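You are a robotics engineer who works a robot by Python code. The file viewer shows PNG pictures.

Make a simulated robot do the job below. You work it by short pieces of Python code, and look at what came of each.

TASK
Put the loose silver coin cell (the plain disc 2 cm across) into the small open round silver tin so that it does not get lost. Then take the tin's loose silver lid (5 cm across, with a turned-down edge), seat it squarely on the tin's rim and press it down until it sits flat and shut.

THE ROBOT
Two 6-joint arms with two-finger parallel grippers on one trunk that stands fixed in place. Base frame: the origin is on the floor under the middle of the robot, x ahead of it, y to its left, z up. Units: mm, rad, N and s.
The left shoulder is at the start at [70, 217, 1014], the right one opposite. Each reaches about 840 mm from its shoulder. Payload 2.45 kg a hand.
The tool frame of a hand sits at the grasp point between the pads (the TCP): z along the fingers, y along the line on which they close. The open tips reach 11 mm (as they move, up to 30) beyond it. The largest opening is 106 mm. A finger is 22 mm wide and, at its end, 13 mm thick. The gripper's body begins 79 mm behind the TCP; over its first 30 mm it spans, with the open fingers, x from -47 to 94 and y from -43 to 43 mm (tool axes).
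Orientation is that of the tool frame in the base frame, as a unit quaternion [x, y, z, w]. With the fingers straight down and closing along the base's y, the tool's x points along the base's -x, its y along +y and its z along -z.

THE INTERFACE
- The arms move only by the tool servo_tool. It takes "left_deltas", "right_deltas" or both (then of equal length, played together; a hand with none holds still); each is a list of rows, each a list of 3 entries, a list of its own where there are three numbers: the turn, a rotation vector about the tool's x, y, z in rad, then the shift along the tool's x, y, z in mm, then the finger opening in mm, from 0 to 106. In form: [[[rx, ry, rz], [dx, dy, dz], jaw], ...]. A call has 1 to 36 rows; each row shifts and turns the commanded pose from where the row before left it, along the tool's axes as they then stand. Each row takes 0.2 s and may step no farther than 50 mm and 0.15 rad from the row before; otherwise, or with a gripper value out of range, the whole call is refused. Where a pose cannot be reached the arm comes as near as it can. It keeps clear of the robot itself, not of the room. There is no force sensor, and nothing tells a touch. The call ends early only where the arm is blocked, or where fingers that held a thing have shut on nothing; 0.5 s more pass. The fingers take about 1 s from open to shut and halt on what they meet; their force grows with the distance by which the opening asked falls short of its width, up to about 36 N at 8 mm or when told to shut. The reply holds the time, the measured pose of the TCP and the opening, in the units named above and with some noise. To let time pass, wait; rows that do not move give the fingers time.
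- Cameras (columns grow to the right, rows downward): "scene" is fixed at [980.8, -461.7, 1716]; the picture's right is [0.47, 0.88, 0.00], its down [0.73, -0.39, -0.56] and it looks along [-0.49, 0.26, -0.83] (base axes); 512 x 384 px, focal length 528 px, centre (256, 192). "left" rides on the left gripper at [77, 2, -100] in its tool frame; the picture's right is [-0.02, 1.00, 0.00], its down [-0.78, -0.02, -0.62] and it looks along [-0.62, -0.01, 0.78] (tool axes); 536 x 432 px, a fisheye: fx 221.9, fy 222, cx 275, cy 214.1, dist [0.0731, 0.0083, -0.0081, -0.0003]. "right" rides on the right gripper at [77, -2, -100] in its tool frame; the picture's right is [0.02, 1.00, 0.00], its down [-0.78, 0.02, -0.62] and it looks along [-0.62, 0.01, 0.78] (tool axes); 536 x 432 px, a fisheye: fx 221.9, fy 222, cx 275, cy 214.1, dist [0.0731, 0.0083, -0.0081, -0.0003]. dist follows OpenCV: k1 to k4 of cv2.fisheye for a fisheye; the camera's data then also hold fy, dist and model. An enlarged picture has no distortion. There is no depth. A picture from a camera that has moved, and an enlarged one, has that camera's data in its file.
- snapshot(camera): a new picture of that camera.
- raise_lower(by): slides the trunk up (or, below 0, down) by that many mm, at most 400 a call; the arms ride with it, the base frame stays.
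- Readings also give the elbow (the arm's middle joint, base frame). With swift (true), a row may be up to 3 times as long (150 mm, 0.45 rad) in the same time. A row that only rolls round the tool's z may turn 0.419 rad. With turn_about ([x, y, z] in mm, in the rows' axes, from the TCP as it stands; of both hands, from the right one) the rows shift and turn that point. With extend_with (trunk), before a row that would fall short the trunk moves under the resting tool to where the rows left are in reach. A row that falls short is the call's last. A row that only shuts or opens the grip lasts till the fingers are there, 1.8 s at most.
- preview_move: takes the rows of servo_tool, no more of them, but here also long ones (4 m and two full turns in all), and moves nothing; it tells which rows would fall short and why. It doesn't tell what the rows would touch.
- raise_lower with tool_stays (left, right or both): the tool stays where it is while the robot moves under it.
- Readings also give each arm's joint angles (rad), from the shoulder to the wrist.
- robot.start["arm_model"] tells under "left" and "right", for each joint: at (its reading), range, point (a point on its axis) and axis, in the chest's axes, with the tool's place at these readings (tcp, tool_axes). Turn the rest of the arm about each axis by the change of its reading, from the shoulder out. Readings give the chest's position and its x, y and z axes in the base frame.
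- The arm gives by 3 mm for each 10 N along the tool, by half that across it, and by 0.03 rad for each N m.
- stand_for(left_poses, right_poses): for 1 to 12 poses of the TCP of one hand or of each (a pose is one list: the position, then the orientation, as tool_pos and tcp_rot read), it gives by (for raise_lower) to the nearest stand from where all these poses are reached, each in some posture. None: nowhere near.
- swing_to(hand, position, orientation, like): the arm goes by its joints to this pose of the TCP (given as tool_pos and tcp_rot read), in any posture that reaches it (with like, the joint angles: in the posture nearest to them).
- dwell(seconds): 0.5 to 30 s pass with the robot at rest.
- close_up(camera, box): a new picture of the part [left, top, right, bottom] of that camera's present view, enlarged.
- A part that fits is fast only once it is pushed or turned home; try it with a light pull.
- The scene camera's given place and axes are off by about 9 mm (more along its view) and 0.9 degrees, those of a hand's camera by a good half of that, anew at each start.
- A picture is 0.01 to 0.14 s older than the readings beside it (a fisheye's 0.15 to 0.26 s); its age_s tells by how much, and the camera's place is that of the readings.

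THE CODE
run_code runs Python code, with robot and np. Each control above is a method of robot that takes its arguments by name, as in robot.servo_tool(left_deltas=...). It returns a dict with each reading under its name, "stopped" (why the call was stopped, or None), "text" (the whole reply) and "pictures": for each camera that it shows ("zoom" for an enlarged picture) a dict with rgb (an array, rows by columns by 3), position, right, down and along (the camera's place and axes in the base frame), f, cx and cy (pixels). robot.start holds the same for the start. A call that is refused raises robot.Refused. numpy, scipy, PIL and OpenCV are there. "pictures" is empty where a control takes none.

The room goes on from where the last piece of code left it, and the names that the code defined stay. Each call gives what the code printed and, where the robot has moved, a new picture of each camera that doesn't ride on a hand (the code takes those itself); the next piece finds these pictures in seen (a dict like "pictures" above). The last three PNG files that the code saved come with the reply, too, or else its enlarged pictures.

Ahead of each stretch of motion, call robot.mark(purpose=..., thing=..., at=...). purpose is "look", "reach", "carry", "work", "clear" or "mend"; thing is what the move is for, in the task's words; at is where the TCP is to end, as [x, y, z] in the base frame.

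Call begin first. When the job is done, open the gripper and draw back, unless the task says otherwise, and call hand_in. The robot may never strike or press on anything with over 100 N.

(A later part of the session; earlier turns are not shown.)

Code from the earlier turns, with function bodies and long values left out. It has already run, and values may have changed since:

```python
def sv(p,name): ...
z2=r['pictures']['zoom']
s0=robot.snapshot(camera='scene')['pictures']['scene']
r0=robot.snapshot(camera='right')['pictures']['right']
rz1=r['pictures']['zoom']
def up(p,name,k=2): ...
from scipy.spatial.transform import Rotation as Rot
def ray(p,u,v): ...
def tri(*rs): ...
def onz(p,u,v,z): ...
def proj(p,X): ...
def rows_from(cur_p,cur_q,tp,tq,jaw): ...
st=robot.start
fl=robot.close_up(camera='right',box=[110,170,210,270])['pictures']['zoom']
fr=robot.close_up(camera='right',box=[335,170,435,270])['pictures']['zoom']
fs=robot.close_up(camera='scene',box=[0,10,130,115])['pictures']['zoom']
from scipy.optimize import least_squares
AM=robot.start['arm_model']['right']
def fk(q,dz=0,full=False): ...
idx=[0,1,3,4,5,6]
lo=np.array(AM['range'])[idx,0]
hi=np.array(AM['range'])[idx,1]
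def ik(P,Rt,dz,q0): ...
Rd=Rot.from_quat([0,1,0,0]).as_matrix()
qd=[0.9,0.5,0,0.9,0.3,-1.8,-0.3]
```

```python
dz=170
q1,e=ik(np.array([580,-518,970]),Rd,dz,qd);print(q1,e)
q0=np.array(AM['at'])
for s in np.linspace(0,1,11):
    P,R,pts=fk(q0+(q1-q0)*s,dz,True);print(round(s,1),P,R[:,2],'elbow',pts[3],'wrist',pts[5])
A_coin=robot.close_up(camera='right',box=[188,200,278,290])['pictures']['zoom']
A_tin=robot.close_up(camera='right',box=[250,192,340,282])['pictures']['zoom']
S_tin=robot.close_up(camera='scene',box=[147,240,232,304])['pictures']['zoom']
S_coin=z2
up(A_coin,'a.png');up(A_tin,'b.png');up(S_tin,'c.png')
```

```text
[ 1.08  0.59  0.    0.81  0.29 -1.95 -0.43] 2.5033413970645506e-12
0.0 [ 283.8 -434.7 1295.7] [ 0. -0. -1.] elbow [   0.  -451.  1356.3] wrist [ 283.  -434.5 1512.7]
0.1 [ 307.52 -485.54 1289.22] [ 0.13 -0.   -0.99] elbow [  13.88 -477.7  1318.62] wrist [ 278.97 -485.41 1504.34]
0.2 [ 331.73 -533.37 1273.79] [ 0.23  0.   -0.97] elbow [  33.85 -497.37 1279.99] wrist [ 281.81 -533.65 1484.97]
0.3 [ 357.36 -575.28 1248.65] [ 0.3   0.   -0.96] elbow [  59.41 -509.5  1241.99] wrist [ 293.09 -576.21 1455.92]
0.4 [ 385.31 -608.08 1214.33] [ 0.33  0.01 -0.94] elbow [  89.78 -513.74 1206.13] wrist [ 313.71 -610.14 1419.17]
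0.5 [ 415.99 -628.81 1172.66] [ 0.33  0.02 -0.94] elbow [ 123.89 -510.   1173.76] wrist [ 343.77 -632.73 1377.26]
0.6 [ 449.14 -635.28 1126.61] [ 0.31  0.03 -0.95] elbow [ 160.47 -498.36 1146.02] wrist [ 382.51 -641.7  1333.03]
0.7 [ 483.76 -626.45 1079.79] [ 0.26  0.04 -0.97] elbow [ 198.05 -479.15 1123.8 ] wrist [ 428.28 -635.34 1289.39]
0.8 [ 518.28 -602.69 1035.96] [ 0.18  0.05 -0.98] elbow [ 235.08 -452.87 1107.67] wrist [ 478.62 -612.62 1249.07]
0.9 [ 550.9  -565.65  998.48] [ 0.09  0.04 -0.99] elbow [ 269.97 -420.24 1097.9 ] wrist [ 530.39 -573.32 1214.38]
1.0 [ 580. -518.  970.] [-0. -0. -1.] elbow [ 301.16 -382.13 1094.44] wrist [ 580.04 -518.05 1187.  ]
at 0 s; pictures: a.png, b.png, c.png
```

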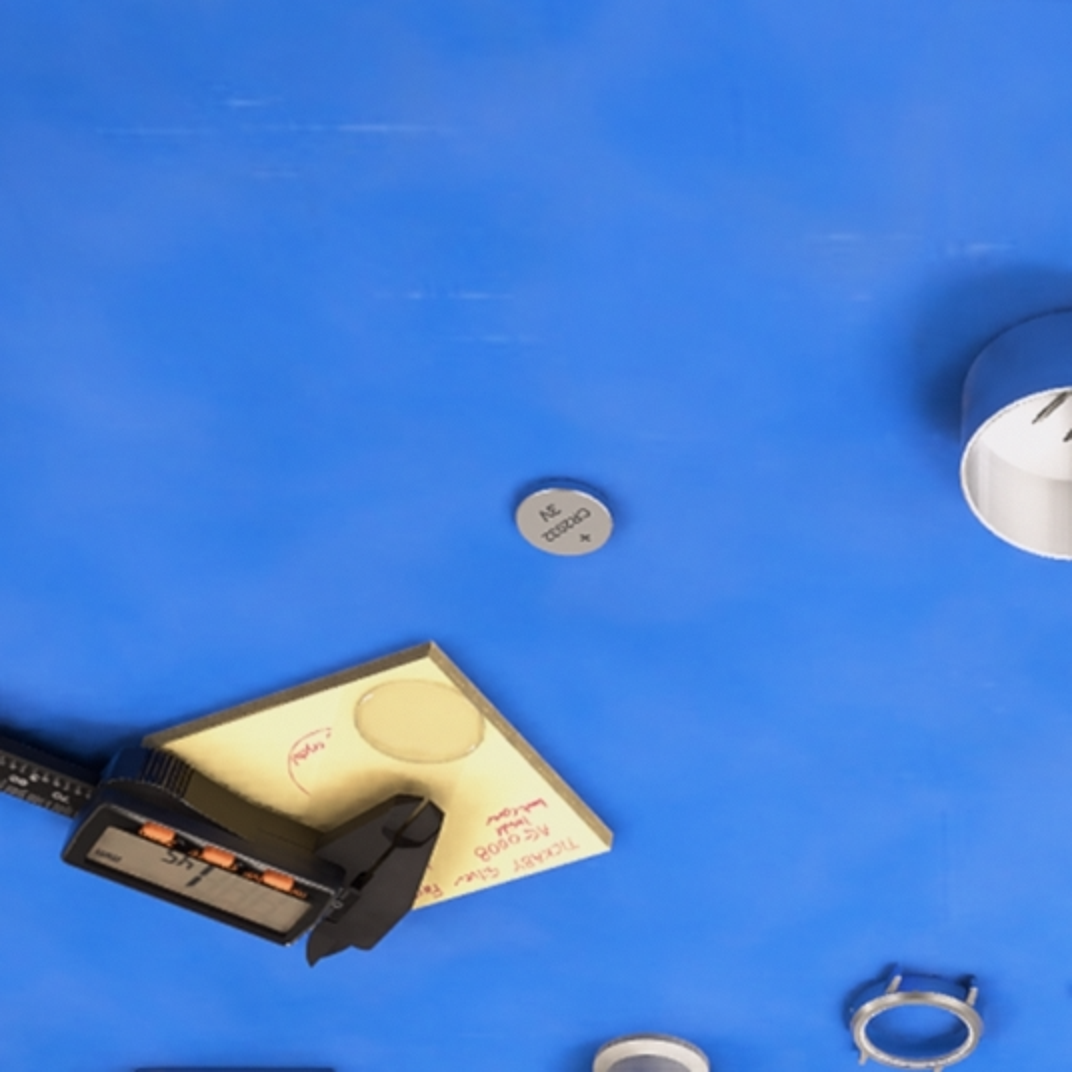

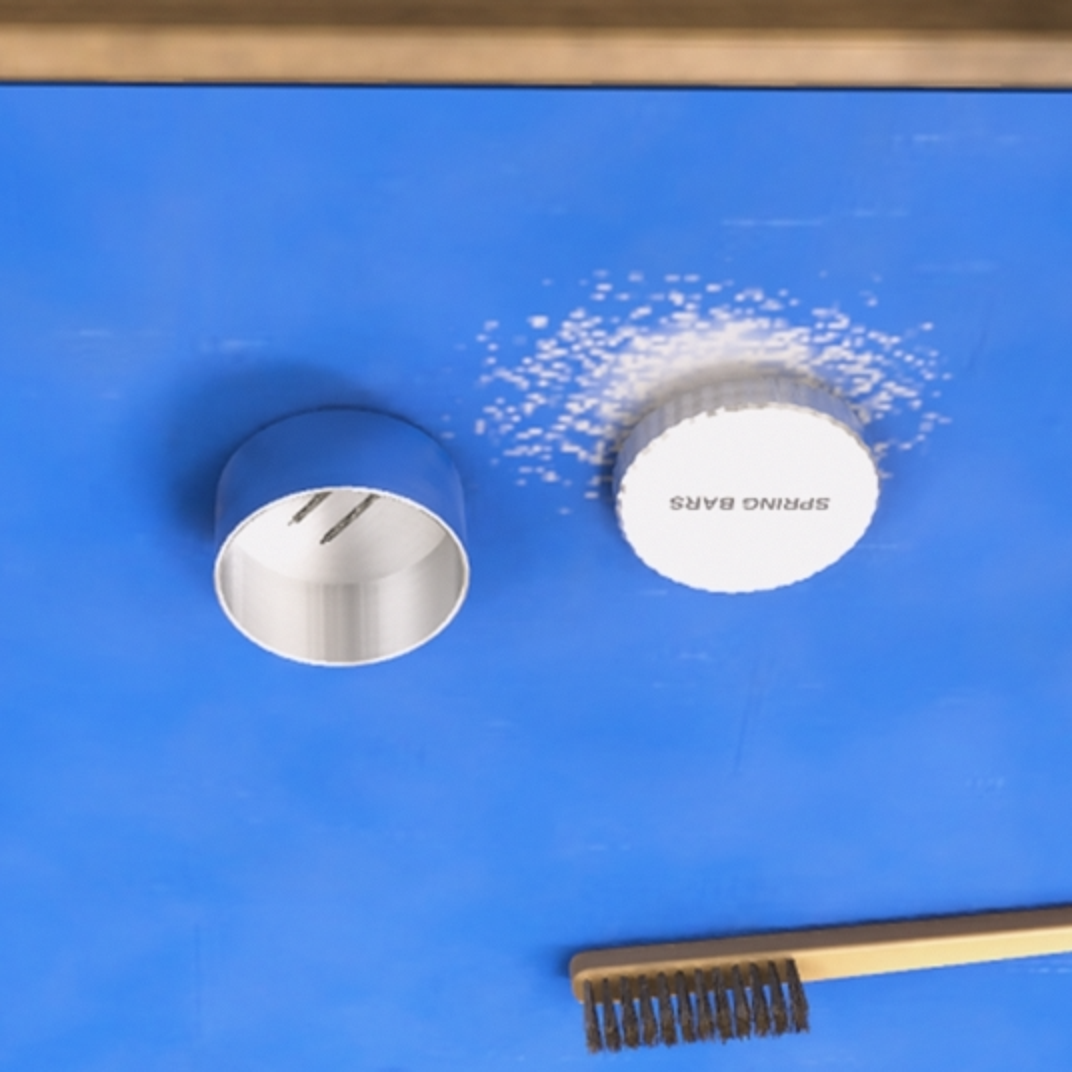

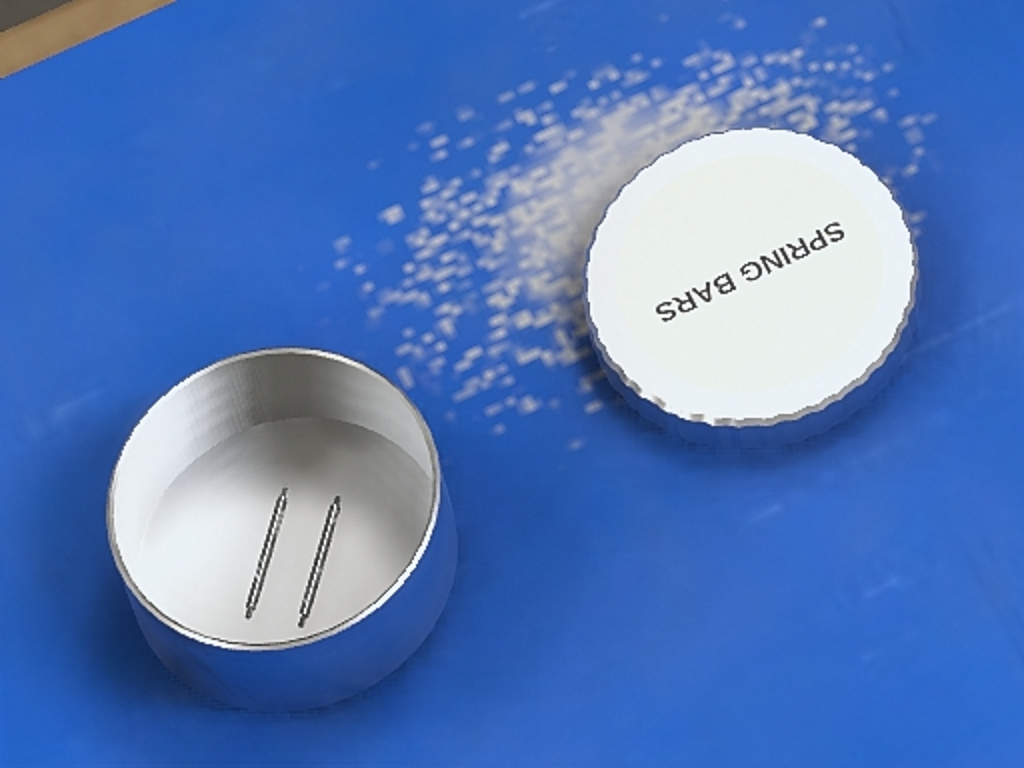

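```python
robot.mark(purpose='reach',thing='silver coin cell',at=[580,-518,970])
r=robot.raise_lower(by=170);print(r['text'])
stB=r
B_full=robot.snapshot(camera='right')['pictures']['right']
uv=proj(B_full,[[600,-525,855],[565,-378,865]]);print(uv)
def box(u,v,h=45): return [int(u-h),int(v-h),int(u-h)+2*h,int(v-h)+2*h]
B_coin=robot.close_up(camera='right',box=box(*uv[0]))['pictures']['zoom']
B_tin=robot.close_up(camera='right',box=box(*uv[1]))['pictures']['zoom']
r=robot.swing_to(hand='right',position=[580,-518,970],orientation=[0,1,0,0],like=[float(x) for x in q1]);print(r['text'])
stC=r
C_full=robot.snapshot(camera='right')['pictures']['right']
up(C_full,'a.png');up(B_coin,'b.png');up(B_tin,'c.png')
```

```text
time_s: 2.6
left_tool_pos: [402.3, 335.8, 1098.2]
left_tcp_rot: [0.0, 1.0, 0.0, -0.002]
left_opening: 106.0
left_joint angles: [0.002, 2.403, 0.0, 2.039, 2.347, -1.234, 0.328]
left_elbow: [98.9, 416.4, 1404.8]
right_tool_pos: [286.9, -435.0, 1293.0]
right_tcp_rot: [0.0, 1.0, 0.0, 0.0]
right_opening: 106.1
right_joint angles: [0.543, 2.229, 0.0, 1.726, 2.293, -2.012, 0.136]
right_elbow: [0.2, -451.5, 1352.8]
trunk travel left (down, up): [-657.0, 283.0]
chest position: [2.5, -0.3, 1184.9]
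chest axes: [[1.0, 0.0, -0.0017], [0.0, 1.0, 0.0005], [0.0017, -0.0005, 1.0]]
[[243.41 203.96]
 [293.22 196.94]]
time_s: 6.0
left_tool_pos: [402.8, 336.8, 1100.8]
left_tcp_rot: [0.0, 1.0, 0.0, -0.001]
left_opening: 106.0
left_joint angles: [0.01, 2.396, 0.0, 2.044, 2.342, -1.237, 0.333]
left_elbow: [96.9, 421.1, 1402.9]
right_tool_pos: [580.7, -518.5, 968.6]
right_tcp_rot: [0.001, 1.0, 0.001, -0.002]
right_opening: 106.1
right_joint angles: [1.068, 0.597, 0.0, 0.831, 0.297, -1.958, -0.421]
right_elbow: [299.8, -382.6, 1088.5]
trunk travel left (down, up): [-657.0, 283.0]
chest position: [4.0, -0.2, 1183.1]
chest axes: [[1.0, 0.0001, -0.0027], [-0.0001, 1.0, 0.0005], [0.0027, -0.0005, 1.0]]
at 6 s; pictures: scene, a.png, b.png, c.png
```

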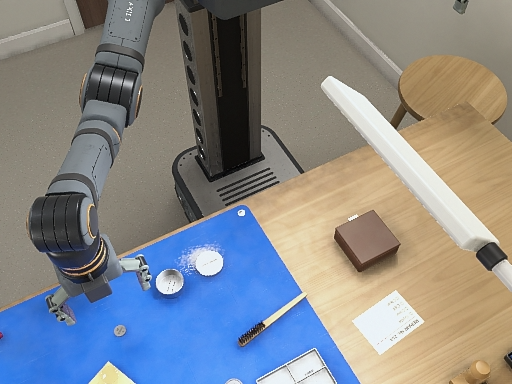

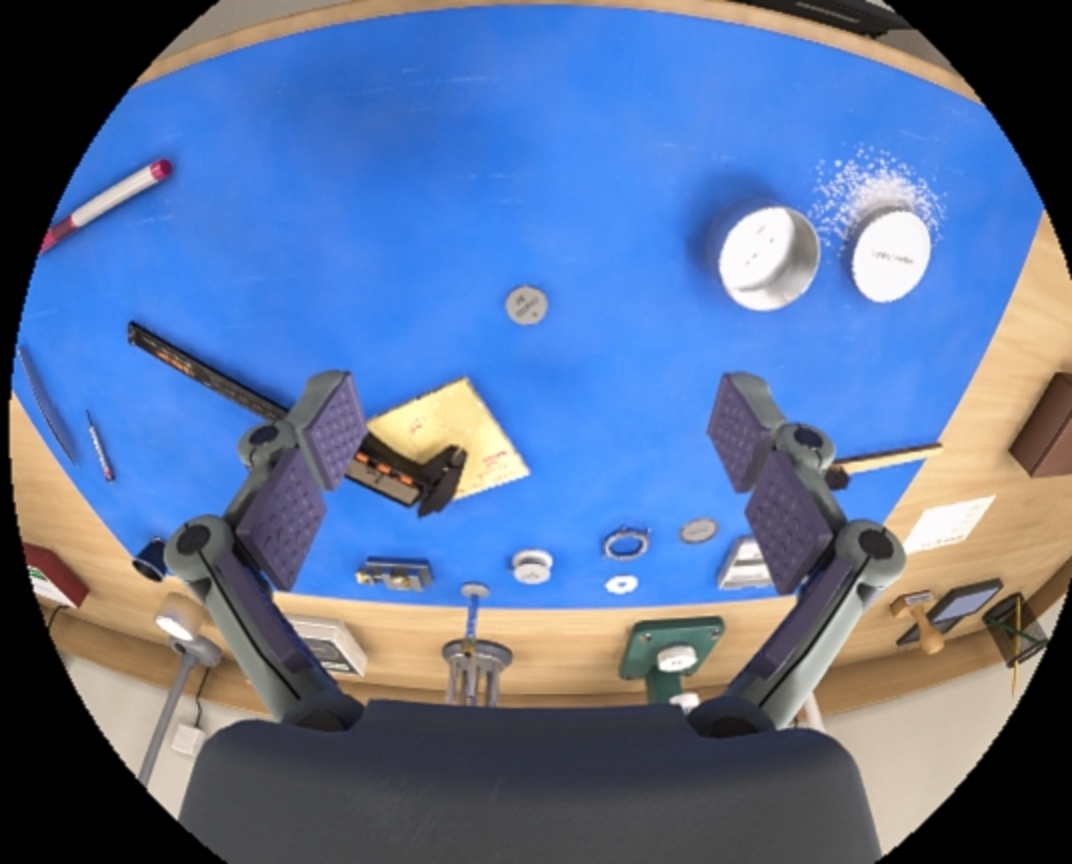

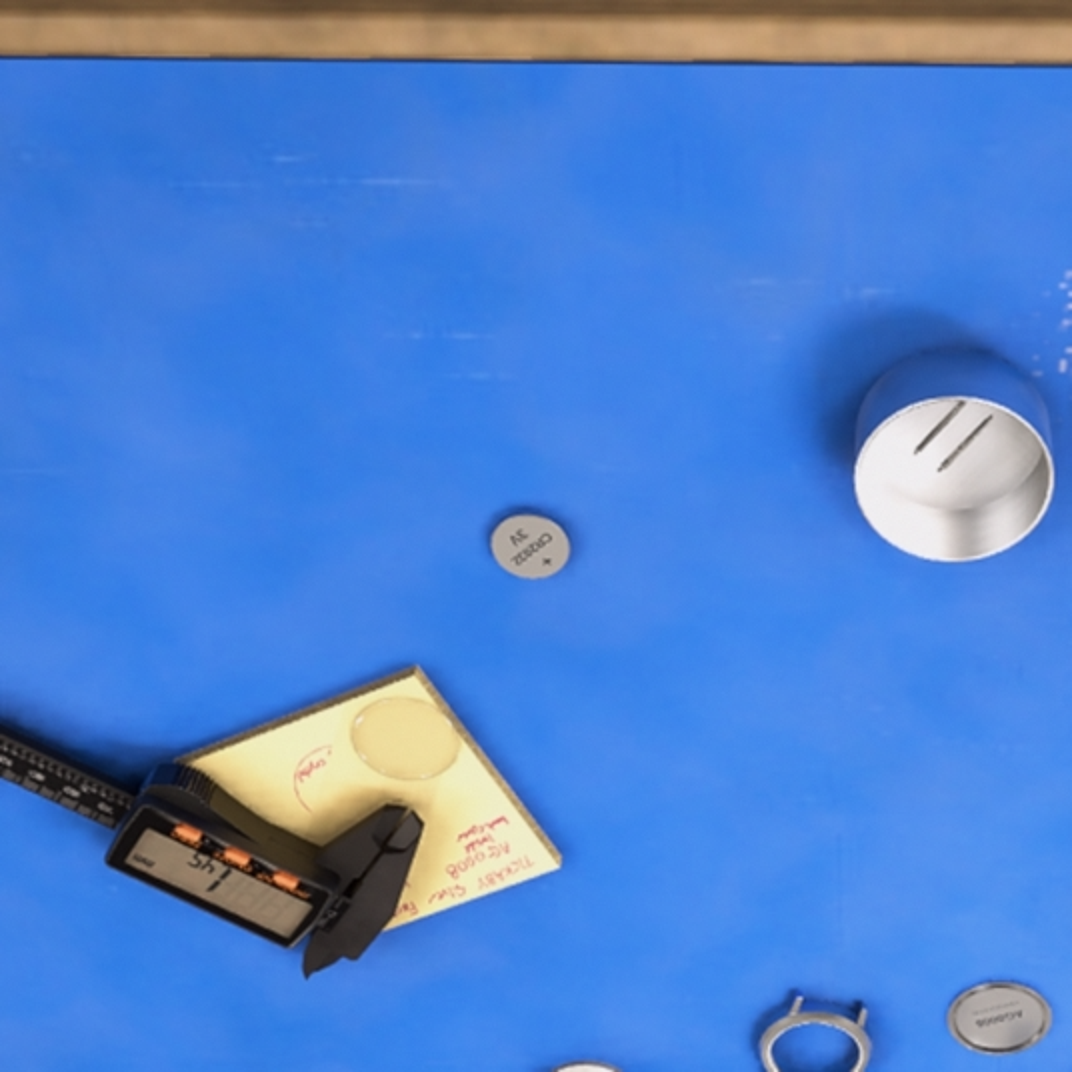

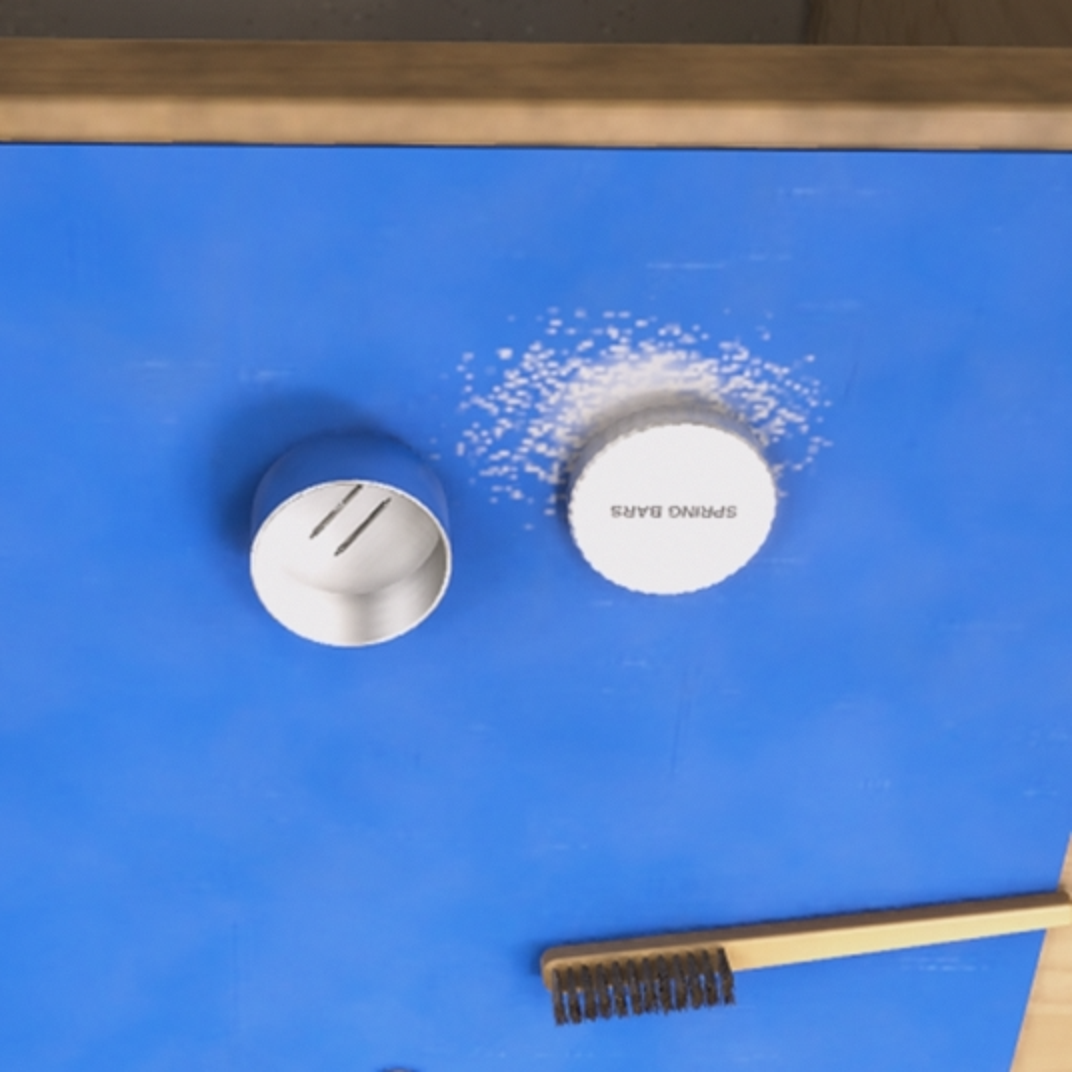

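```python
def cu(cam,b): return robot.close_up(camera=cam,box=b)['pictures']['zoom']
C_coin=cu('right',box(258,165))
C_tin=cu('right',box(383,125))
C_lid=cu('right',box(438,120))
C_fl=cu('right',[110,170,210,270]);C_fr=cu('right',[335,170,435,270])
C_s=cu('scene',[40,240,170,338])
for p in (C_full,C_coin,C_tin,C_lid,C_fl): print({k:(np.round(v,4).tolist() if isinstance(v,np.ndarray) else v) for k,v in p.items() if k!='rgb'})
up(C_coin,'a.png');up(C_tin,'b.png');up(C_lid,'c.png')
```

```text
{'position': [504.7, -520.9, 1070.2], 'right': [-0.021, 0.9998, 0.0016], 'down': [0.7847, 0.0156, 0.6197], 'along': [0.6196, 0.0142, -0.7848], 'f': 221.9, 'cx': 275.0, 'cy': 214.1, 'fy': 222.0, 'dist': [0.0731, 0.0083, -0.0081, -0.0003], 'model': 'fisheye', 'age_s': 0.223}
{'position': [504.7, -520.9, 1070.2], 'right': [-0.021, 0.9998, 0.0016], 'down': [0.7847, 0.0156, 0.6197], 'along': [0.6196, 0.0142, -0.7848], 'f': 1229.6, 'cx': 370.0, 'cy': 558.5, 'age_s': 0.223}
{'position': [504.7, -520.9, 1070.2], 'right': [-0.021, 0.9998, 0.0016], 'down': [0.7847, 0.0156, 0.6197], 'along': [0.6196, 0.0142, -0.7848], 'f': 900.6, 'cx': -264.0, 'cy': 710.4, 'age_s': 0.223}
{'position': [504.7, -520.9, 1070.2], 'right': [-0.021, 0.9998, 0.0016], 'down': [0.7847, 0.0156, 0.6197], 'along': [0.6196, 0.0142, -0.7848], 'f': 629.6, 'cx': -366.7, 'cy': 645.8, 'age_s': 0.223}
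{'position': [504.7, -520.9, 1070.2], 'right': [-0.021, 0.9998, 0.0016], 'down': [0.7847, 0.0156, 0.6197], 'along': [0.6196, 0.0142, -0.7848], 'f': 911.4, 'cx': 808.8, 'cy': 238.2, 'age_s': 0.223}
at 6 s; pictures: a.png, b.png, c.png
```

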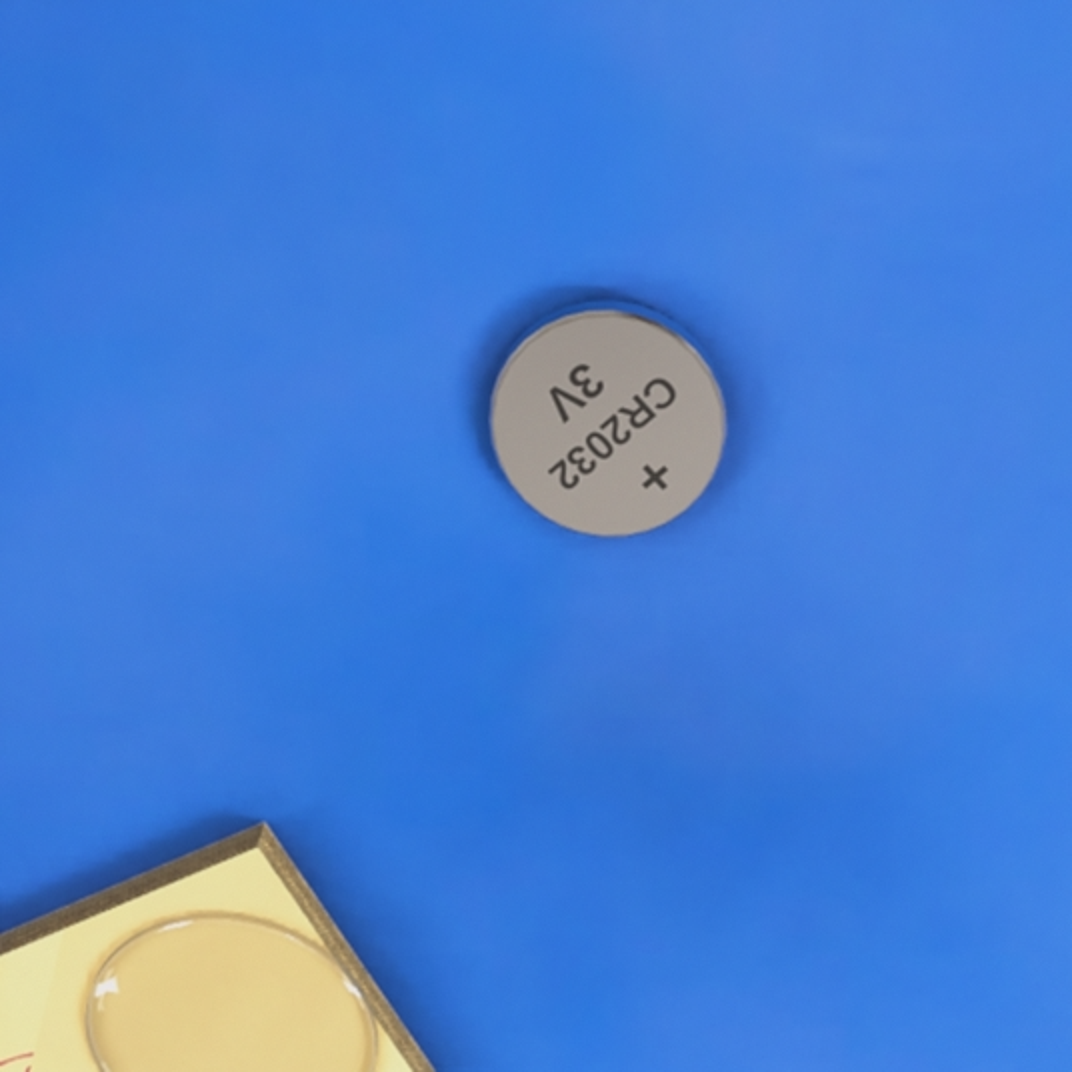

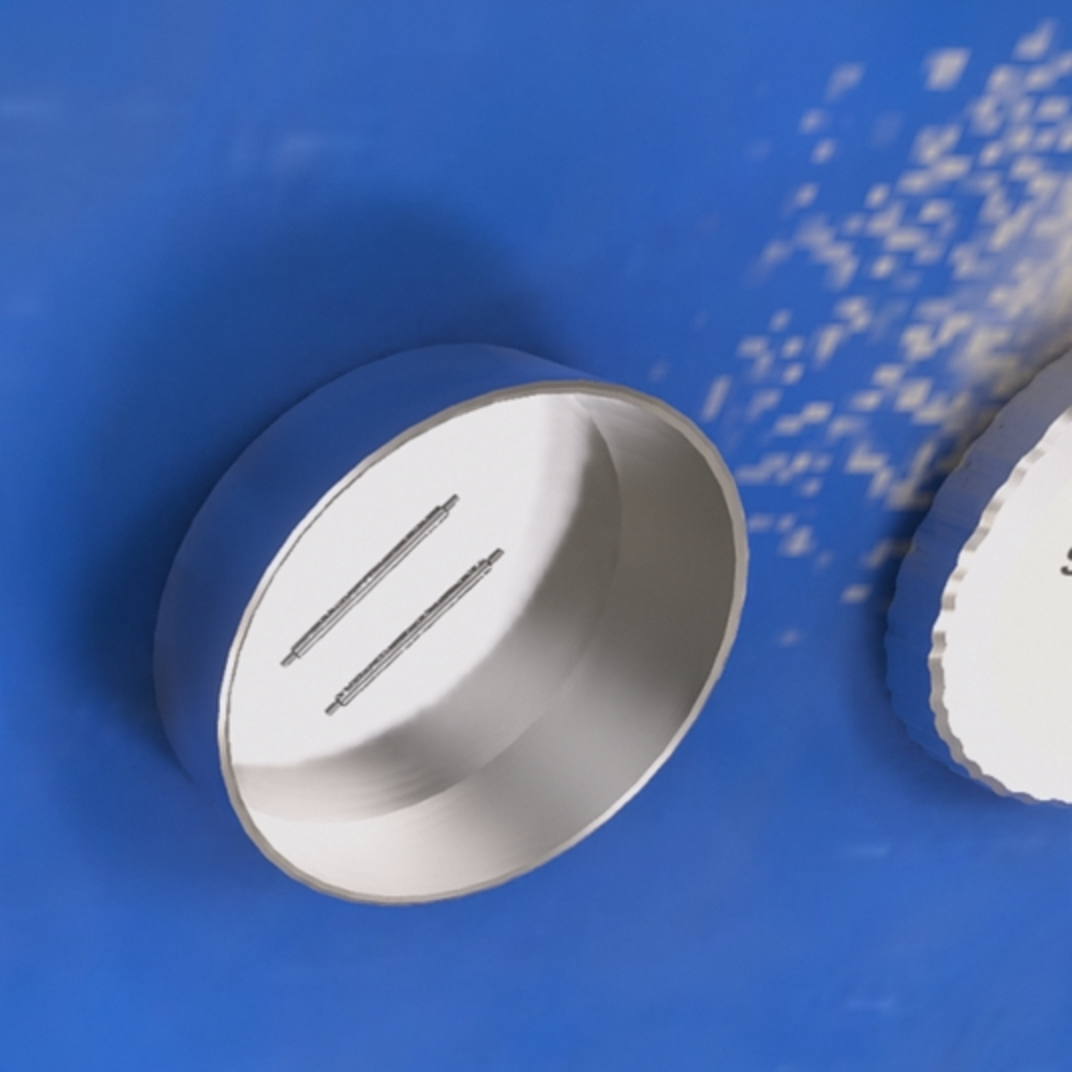

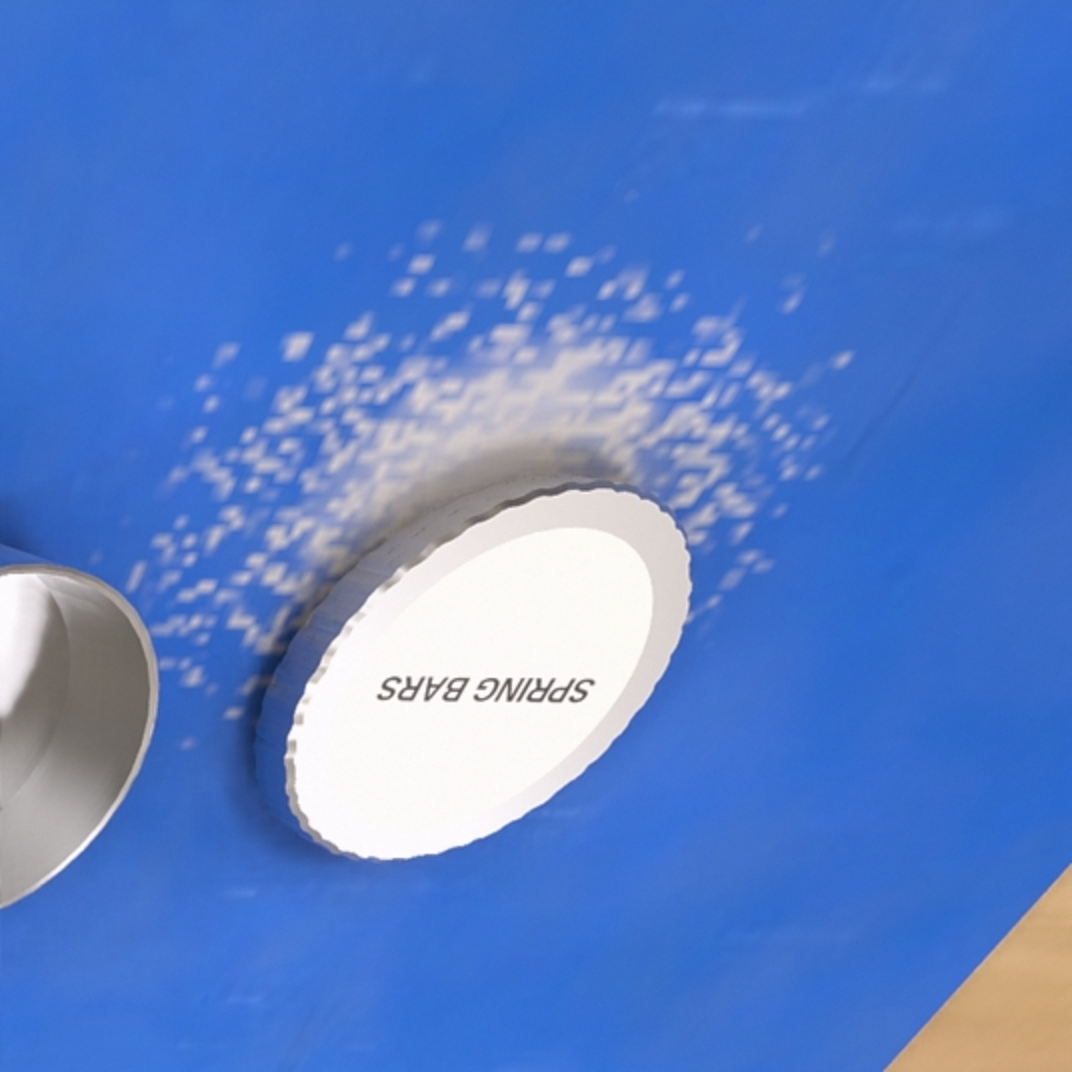

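```python
def tcp(st): return np.array(st['right_tool_pos'],float),Rot.from_quat(st['right_tcp_rot']).as_matrix()
def camR(p): 
    M=np.stack([p['right'],p['down'],p['along']],1);U,_,V=np.linalg.svd(M);return U@V
for st,p in ((robot.start,r0),(stB,B_full),(stC,C_full)):
    P,R=tcp(st);print(R.T@(p['position']-P),np.round(R.T@camR(p),4).T.tolist())
CAMP=np.array([76.8,-2.0,-100.3])
Mn=np.mean([tcp(st)[1].T@camR(p) for st,p in ((robot.start,r0),(stB,B_full),(stC,C_full))],0);U,_,V=np.linalg.svd(Mn);CAMR=U@V
obs=[]  # (name, view id, pic, u, v)
def ob(n,*l):
    for vid,p,u,v in l: obs.append((n,vid,p,u/2,v/2))
ob('coin',('A',A_coin,564,522),('B',B_coin,531,547),('C',C_coin,608,424),('S',z2,482,368))
ob('plus',('A',A_coin,585,538),('B',B_coin,547,561),('C',C_coin,655,477),('S',z2,518,380))
ob('noteb',('A',A_coin,432,641),('B',B_coin,416,665),('C',C_coin,264,821))
ob('sb1f',('A',A_tin,290,524),('B',B_tin,311,539),('C',C_tin,282,665),('S',S_tin,248,618))
ob('sb2f',('A',A_tin,321,543),('B',B_tin,335,555),('C',C_tin,327,713),('S',S_tin,301,627))
ob('sb2n',('B',B_tin,389,499),('C',C_tin,502,550),('S',S_tin,338,496))
ob('speck1',('A',A_tin,539,322),('B',B_tin,505,353),('C',C_tin,946,66),('C',C_lid,297,346),('S',S_tin,392,214))
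ob('speck2',('A',A_tin,592,494),('B',B_tin,549,511),('C',C_tin,856,594),('C',C_lid,234,713),('S',S_tin,594,407))
ob('speck3',('A',A_tin,928,326),('B',B_tin,811,358),('C',C_lid,843,359),('S',S_tin,820,22))
ob('lidS1',('A',A_tin,823,503),('B',B_tin,731,512),('C',C_lid,585,690),('S',S_tin,836,233))
ob('lidS2',('A',A_tin,677,503),('B',B_tin,616,511),('C',C_lid,388,688),('S',S_tin,665,312))
def corr(p,rv,t):
    q=dict(p);R=camR(p);R2=R@Rot.from_rotvec(rv).as_matrix()
    q['position']=p['position']+R@t;q['right'],q['down'],q['along']=R2.T;return q
def ba(obs,extra=None,nx=0,x0e=None):
    names=sorted({o[0] for o in obs});views=sorted({o[1] for o in obs if o[1]!='S'})
    X0=np.array([tri(*[ray(o[2],o[3],o[4]) for o in obs if o[0]==n])[0] for n in names])
    nv=len(views)
    def unpack(x): return x[:6],x[6:12],x[12:12+6*nv].reshape(-1,6),x[12+6*nv:12+6*nv+3*len(names)].reshape(-1,3),x[12+6*nv+3*len(names):]
    def cam(x,vid,p):
        m,s,v,X,e=unpack(x)
        c=s if vid=='S' else (m+v[views.index(vid)] if vid in views else m)
        return corr(p,c[:3],c[3:])
    def f(x):
        m,s,v,X,e=unpack(x);res=[]
        for n,vid,p,u,w in obs:
            res+=list((proj(cam(x,vid,p),X[names.index(n)])[0]-[u,w])/0.6)
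        res+=list(m[:3]/0.006)+list(m[3:]/3)+list(s[:3]/0.01)+list(s[3:]/7)+list((v[:,:3]/0.002).ravel())+list((v[:,3:]/0.7).ravel())
        if extra: res+=list(extra(m,s,dict(zip(names,X)),e))
        return np.array(res)
    x0=np.r_[np.zeros(12+6*nv),X0.ravel(),x0e if nx else []]
    s=least_squares(f,x0,x_scale='jac');cov=np.linalg.inv(s.jac.T@s.jac);sd=unpack(np.sqrt(np.diag(cov)))
    m,sc,v,X,e=unpack(s.x)
    print('chi2',2*s.cost,'dof',len(s.fun)-len(s.x));print('mount',m[:3]*1000,m[3:],'sd',sd[0][:3]*1000,sd[0][3:]);print('scene',sc[:3]*1000,sc[3:])
    for i,w in enumerate(views):print(w,v[i,:3]*1000,v[i,3:])
    for i,n in enumerate(names):print(n,X[i],sd[3][i])
    print('extra',e,sd[4])
    return dict(m=m,s=sc,X=dict(zip(names,X)),e=e,cam=lambda vid,p:cam(s.x,vid,p),res=s.fun)
def toolpic(p):
    q=dict(p);q['position']=CAMP;q['right'],q['down'],q['along']=CAMR.T;return q
sol=ba(obs)
for nm,p,u,v,y in (('tipnear',fl,748,230,-53),('tipnear',fr,247,238,53),('tipfar',fl,836,492,-53),('tipfar',fr,165,495,53),('basenear',fl,563,485,-53),('basenear',fr,420,492,53),('basefar',fl,682,750,-53),('basefar',fr,305,762,53)):
    o,d=ray(corr(toolpic(p),sol['m'][:3],sol['m'][3:]),u/2,v/2);print(nm,o+d*(y-o[1])/d[1])
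up(C_s,'a.png');up(C_fl,'b.png');up(C_fr,'c.png')
```

```text
[  76.5   -0.4 -100.1] [[0.0213, 0.9998, 0.0012], [-0.7817, 0.0174, -0.6234], [-0.6233, 0.0124, 0.7819]]
[  77.5   -2.6 -102.1] [[0.0204, 0.9998, 0.0002], [-0.7838, 0.0161, -0.6208], [-0.6207, 0.0125, 0.784]]
[  76.4    -2.35 -101.3 ] [[0.023, 0.9997, 0.0005], [-0.7821, 0.0184, -0.6228], [-0.6227, 0.0139, 0.7824]]
chi2 24.698348474051443 dof 55
mount [-1.76 -3.83  1.89] [ 1.06 -0.39  1.85] sd [2.8  2.81 4.79] [2.86 2.8  2.84]
scene [13.54 -7.75  4.87] [-7.2  -6.18 -7.06]
A [ 0.6  -1.44  1.15] [-0.43 -0.29 -0.44]
B [-0.78  1.82 -0.4 ] [0.21 0.13 0.42]
C [-0.01 -0.8  -0.54] [0.28 0.13 0.11]
coin [ 589.3  -529.54  868.8 ] [3.03 3.12 3.06]
lidS1 [ 547.   -330.16  873.17] [3.11 3.13 3.08]
lidS2 [ 547.19 -358.39  873.28] [3.09 3.12 3.05]
noteb [ 630.48 -563.26  866.43] [3.14 3.14 3.27]
plus [ 593.65 -525.59  869.38] [3.03 3.12 3.06]
sb1f [ 560.52 -432.11  867.09] [3.05 3.12 3.03]
sb2f [ 565.41 -425.82  867.14] [3.05 3.12 3.03]
sb2n [ 548.79 -412.95  867.25] [3.05 3.13 3.03]
speck1 [ 508.61 -387.23  865.86] [3.07 3.14 3.03]
speck2 [ 552.66 -373.36  865.68] [3.08 3.13 3.05]
speck3 [ 508.86 -315.28  865.21] [3.13 3.16 3.1 ]
extra [] []
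tipnear [ 17.65 -53.    -2.79]
tipnear [ 8.98 53.   13.26]
tipfar [ -3.21 -53.    -2.37]
tipfar [-14.23  53.    13.36]
basenear [ 17.66 -53.   -27.51]
basenear [ 10.36  53.   -16.53]
basefar [ -1.86 -53.   -27.34]
basefar [-11.99  53.   -16.53]
at 6 s; pictures: a.png, b.png, c.png
```

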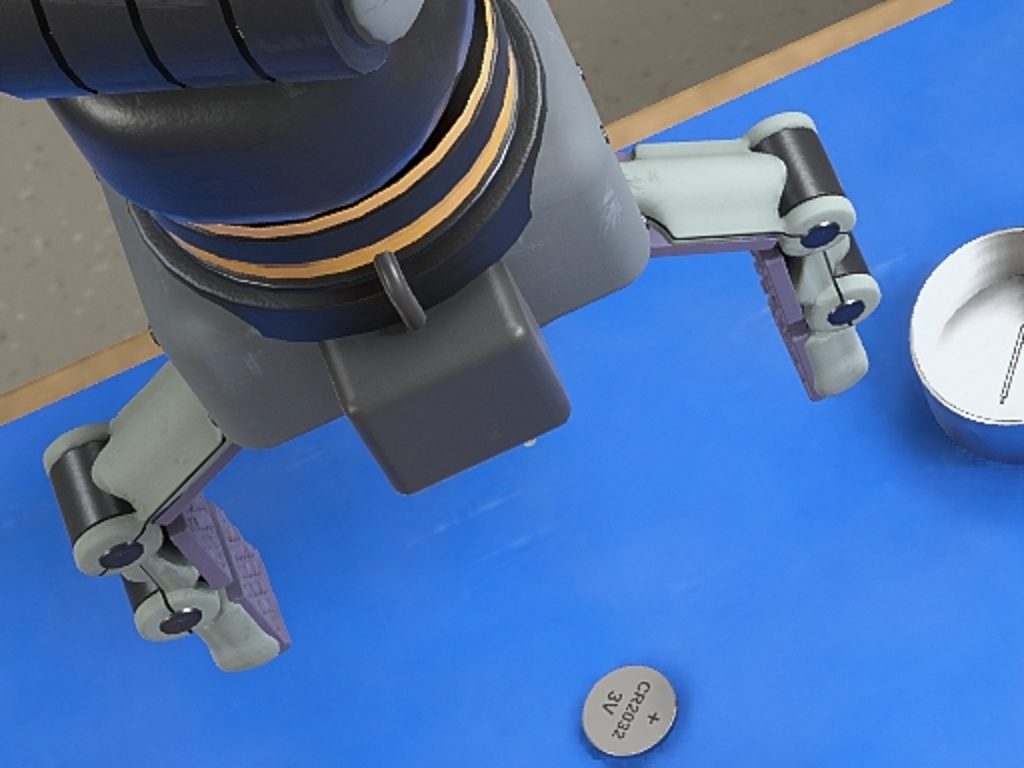

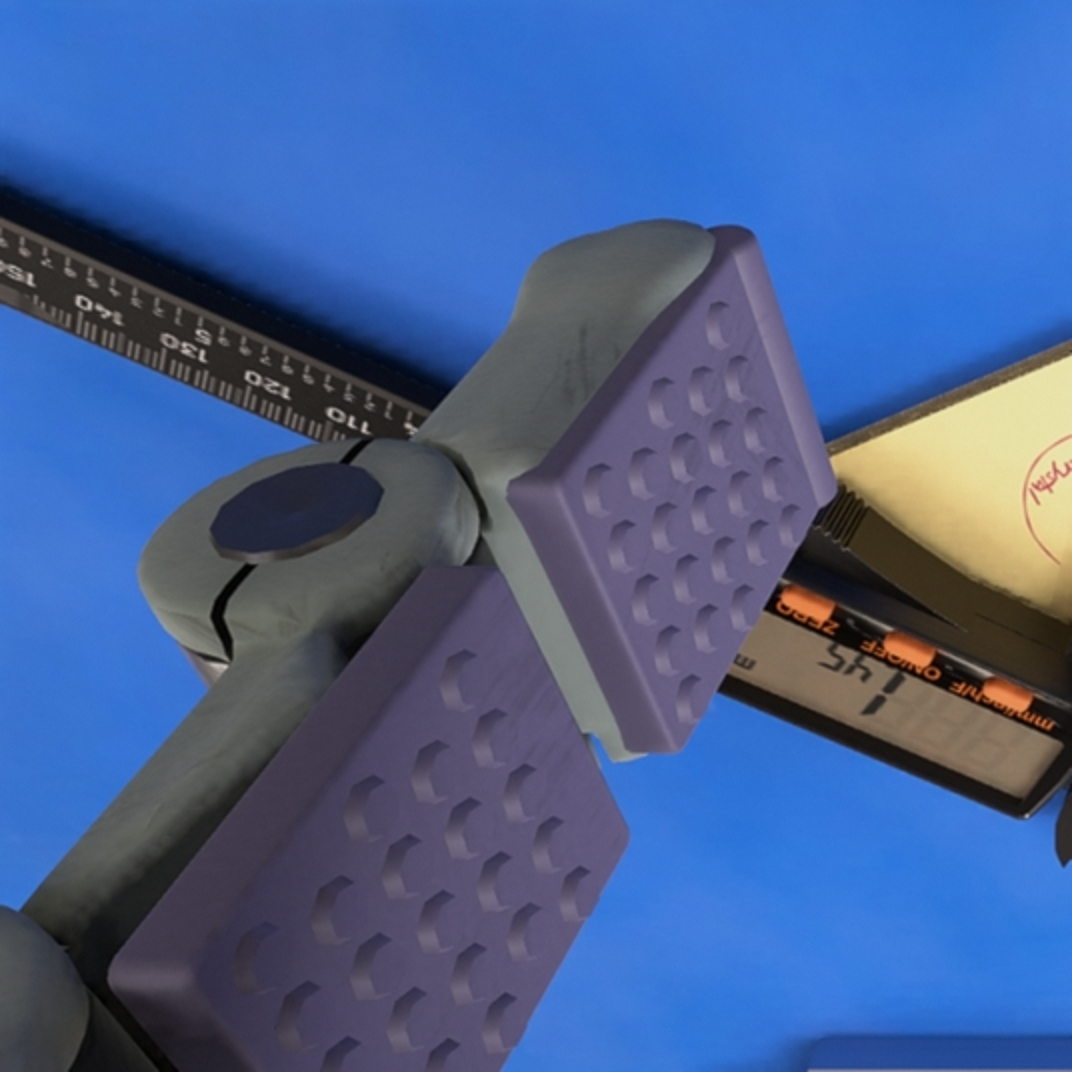

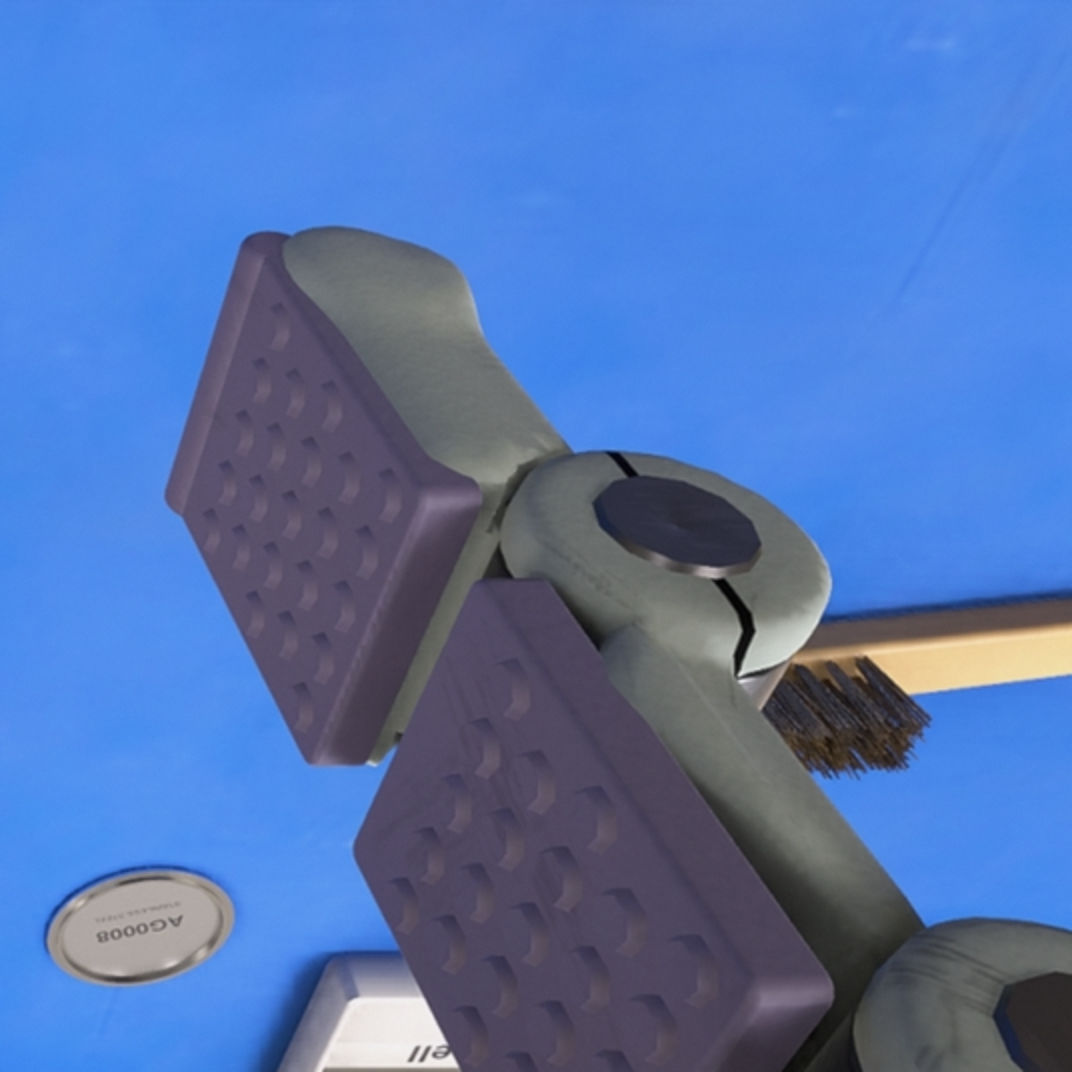

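```python
def tcp_from_pic(p):
    R=camR(p)@CAMR.T;return p['position']-R@CAMP,R
CAMP=np.array([76.9,-1.9,-100.4])
def extra(m,s,X,e):
    w,zt,zb,h,hb=e[:5];res=[]
    for p,u,v,P in ((fl,748,229,[w,-h,zt]),(fr,246,237,[w,h,zt]),(fl,837,492,[-w,-h,zt]),(fr,164,496,[-w,h,zt]),(fl,563,485,[w,-hb,zb]),(fr,420,492,[w,hb,zb]),(fl,682,750,[-w,-hb,zb]),(fr,305,762,[-w,hb,zb])):
        res+=list((proj(corr(toolpic(p),m[:3],m[3:]),np.array(P))[0]-[u/2,v/2])/2.5)
    for p,ref,u,v,P in ((fs,r0,322,702,[-w,-h,zt]),(fs,r0,795,535,[-w,h,zt]),(C_s,C_full,290,649,[-w,-h,zt]),(C_s,C_full,810,401,[-w,h,zt])):
        T,R=tcp_from_pic(ref)
        res+=list((proj(corr(p,s[:3],s[3:]),T+R@np.array(P))[0]-[u/2,v/2])/2.5)
    res+=[(w-11)/1,(zt-10.5)/1.0,(h-53)/0.7,(hb-53)/0.7]
    res+=[(X[a][2]-e[5])/0.2 for a in ('speck1','speck2','speck3','noteb')]+[(X['coin'][2]-e[5]-3.2)/0.3]
    return res
sol=ba(obs,extra,6,[11,11,-18,53,53,866]);print(sol['res'][-33:])
```

```text
chi2 44.42136835324567 dof 82
mount [-4.34 -2.92 10.73] [ 4.51 -1.61  7.05] sd [2.44 1.99 1.62] [0.3  0.68 0.94]
scene [11.73 -2.51  9.17] [-5.91 -4.14 -4.99]
A [ 0.48 -0.58  0.64] [-0.15 -0.25 -0.4 ]
B [-0.55  1.49 -0.65] [0.15 0.09 0.39]
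C [-0.45 -1.51 -0.6 ] [0.29 0.17 0.19]
coin [ 591.9  -525.44  864.55] [0.7  0.57 1.29]
lidS1 [ 551.14 -325.79  869.46] [0.72 0.62 1.31]
lidS2 [ 551.13 -354.03  869.45] [0.7  0.59 1.3 ]
noteb [ 633.08 -559.45  861.65] [0.84 0.67 1.31]
plus [ 596.31 -521.53  865.04] [0.7  0.57 1.3 ]
sb1f [ 563.93 -427.85  863.  ] [0.68 0.55 1.3 ]
sb2f [ 568.86 -421.6   863.08] [0.69 0.56 1.3 ]
sb2n [ 552.34 -408.61  863.19] [0.68 0.56 1.3 ]
speck1 [ 512.35 -382.58  861.73] [0.68 0.56 1.28]
speck2 [ 556.52 -368.99  861.72] [0.71 0.59 1.3 ]
speck3 [ 513.12 -310.65  861.54] [0.73 0.65 1.3 ]
extra [ 10.81   9.91 -16.18  53.19  54.01 861.63] [0.14 0.94 1.   0.27 0.31 1.29]
[ 0.64  0.47  0.19  0.31 -0.25 -1.06  0.61 -0.04 -0.44 -0.96 -0.47  0.12
  0.26  0.35 -0.35  0.72  0.63 -0.26 -0.4   0.04  0.22 -0.17  0.06  0.37
 -0.19 -0.59  0.27  1.44  0.5   0.46 -0.45  0.1  -0.91]
at 6 s; pictures: none, as the robot has not moved
```

```python
cmdP=np.array([580.,-518,970]);cmdR=Rot.from_quat([0,1,0,0]);cmdJ=106.
def ease(n):
    s=np.arange(1,n+1)/n;return s*s*(3-2*s)
def mkrows(pts,jaws,rots=None):
    rows=[];P=cmdP.copy();R=cmdR
    for i,(p,j) in enumerate(zip(pts,jaws)):
        R2=rots[i] if rots is not None else R
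        rows.append([[float(x) for x in (R.inv()*R2).as_rotvec()],[float(x) for x in R.inv().apply(np.array(p)-P)],float(j)]);P=np.array(p,float);R=R2
    return rows,P,R
def play(pts,jaws,rots=None,**kw):
    global cmdP,cmdR,cmdJ,last
    rows,P,R=mkrows(pts,jaws,rots)
    last=robot.servo_tool(right_deltas=rows,**kw);cmdP,cmdR,cmdJ=P,R,jaws[-1]
    print('cmd',cmdP,'jaw',cmdJ,'| t',last['time_s'],last['right_tool_pos'],last['right_tcp_rot'],last['right_opening'],last['right_joint angles'],last['chest position'],'stopped',last['stopped'])
    return last
def line(T,n,jaw=None,jn=None):
    T=np.array(T,float);jaw=cmdJ if jaw is None else jaw;jn=jn or n
    return [cmdP+(T-cmdP)*s for s in ease(n)],[cmdJ+(jaw-cmdJ)*min(1,(i+1)/jn) for i in range(n)]
pts,jaws=line([591.5,-525,910],7,30,6)
print(robot.preview_move(right_deltas=mkrows(pts,jaws)[0])['text'])
robot.mark(purpose='reach',thing='silver coin cell',at=[592,-525,892])
stD=play(pts,jaws)
D_full=robot.snapshot(camera='right')['pictures']['right']
D_coin=cu('right',box(268,190,50))
D_s=cu('scene',[55,270,165,352])
up(D_full,'a.png');up(D_coin,'b.png');up(D_s,'c.png')
```

```text
every row is in reach
cmd [ 591.5 -525.   910. ] jaw 30.0 | t 8.8 [590.8, -524.8, 910.4] [0.001, 1.0, -0.001, 0.0] 30.1 [1.052, 0.572, 0.0, 0.675, 0.278, -1.787, -0.447] [4.1, -0.0, 1183.1] stopped None
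at 9 s; pictures: scene, a.png, b.png, c.png
```

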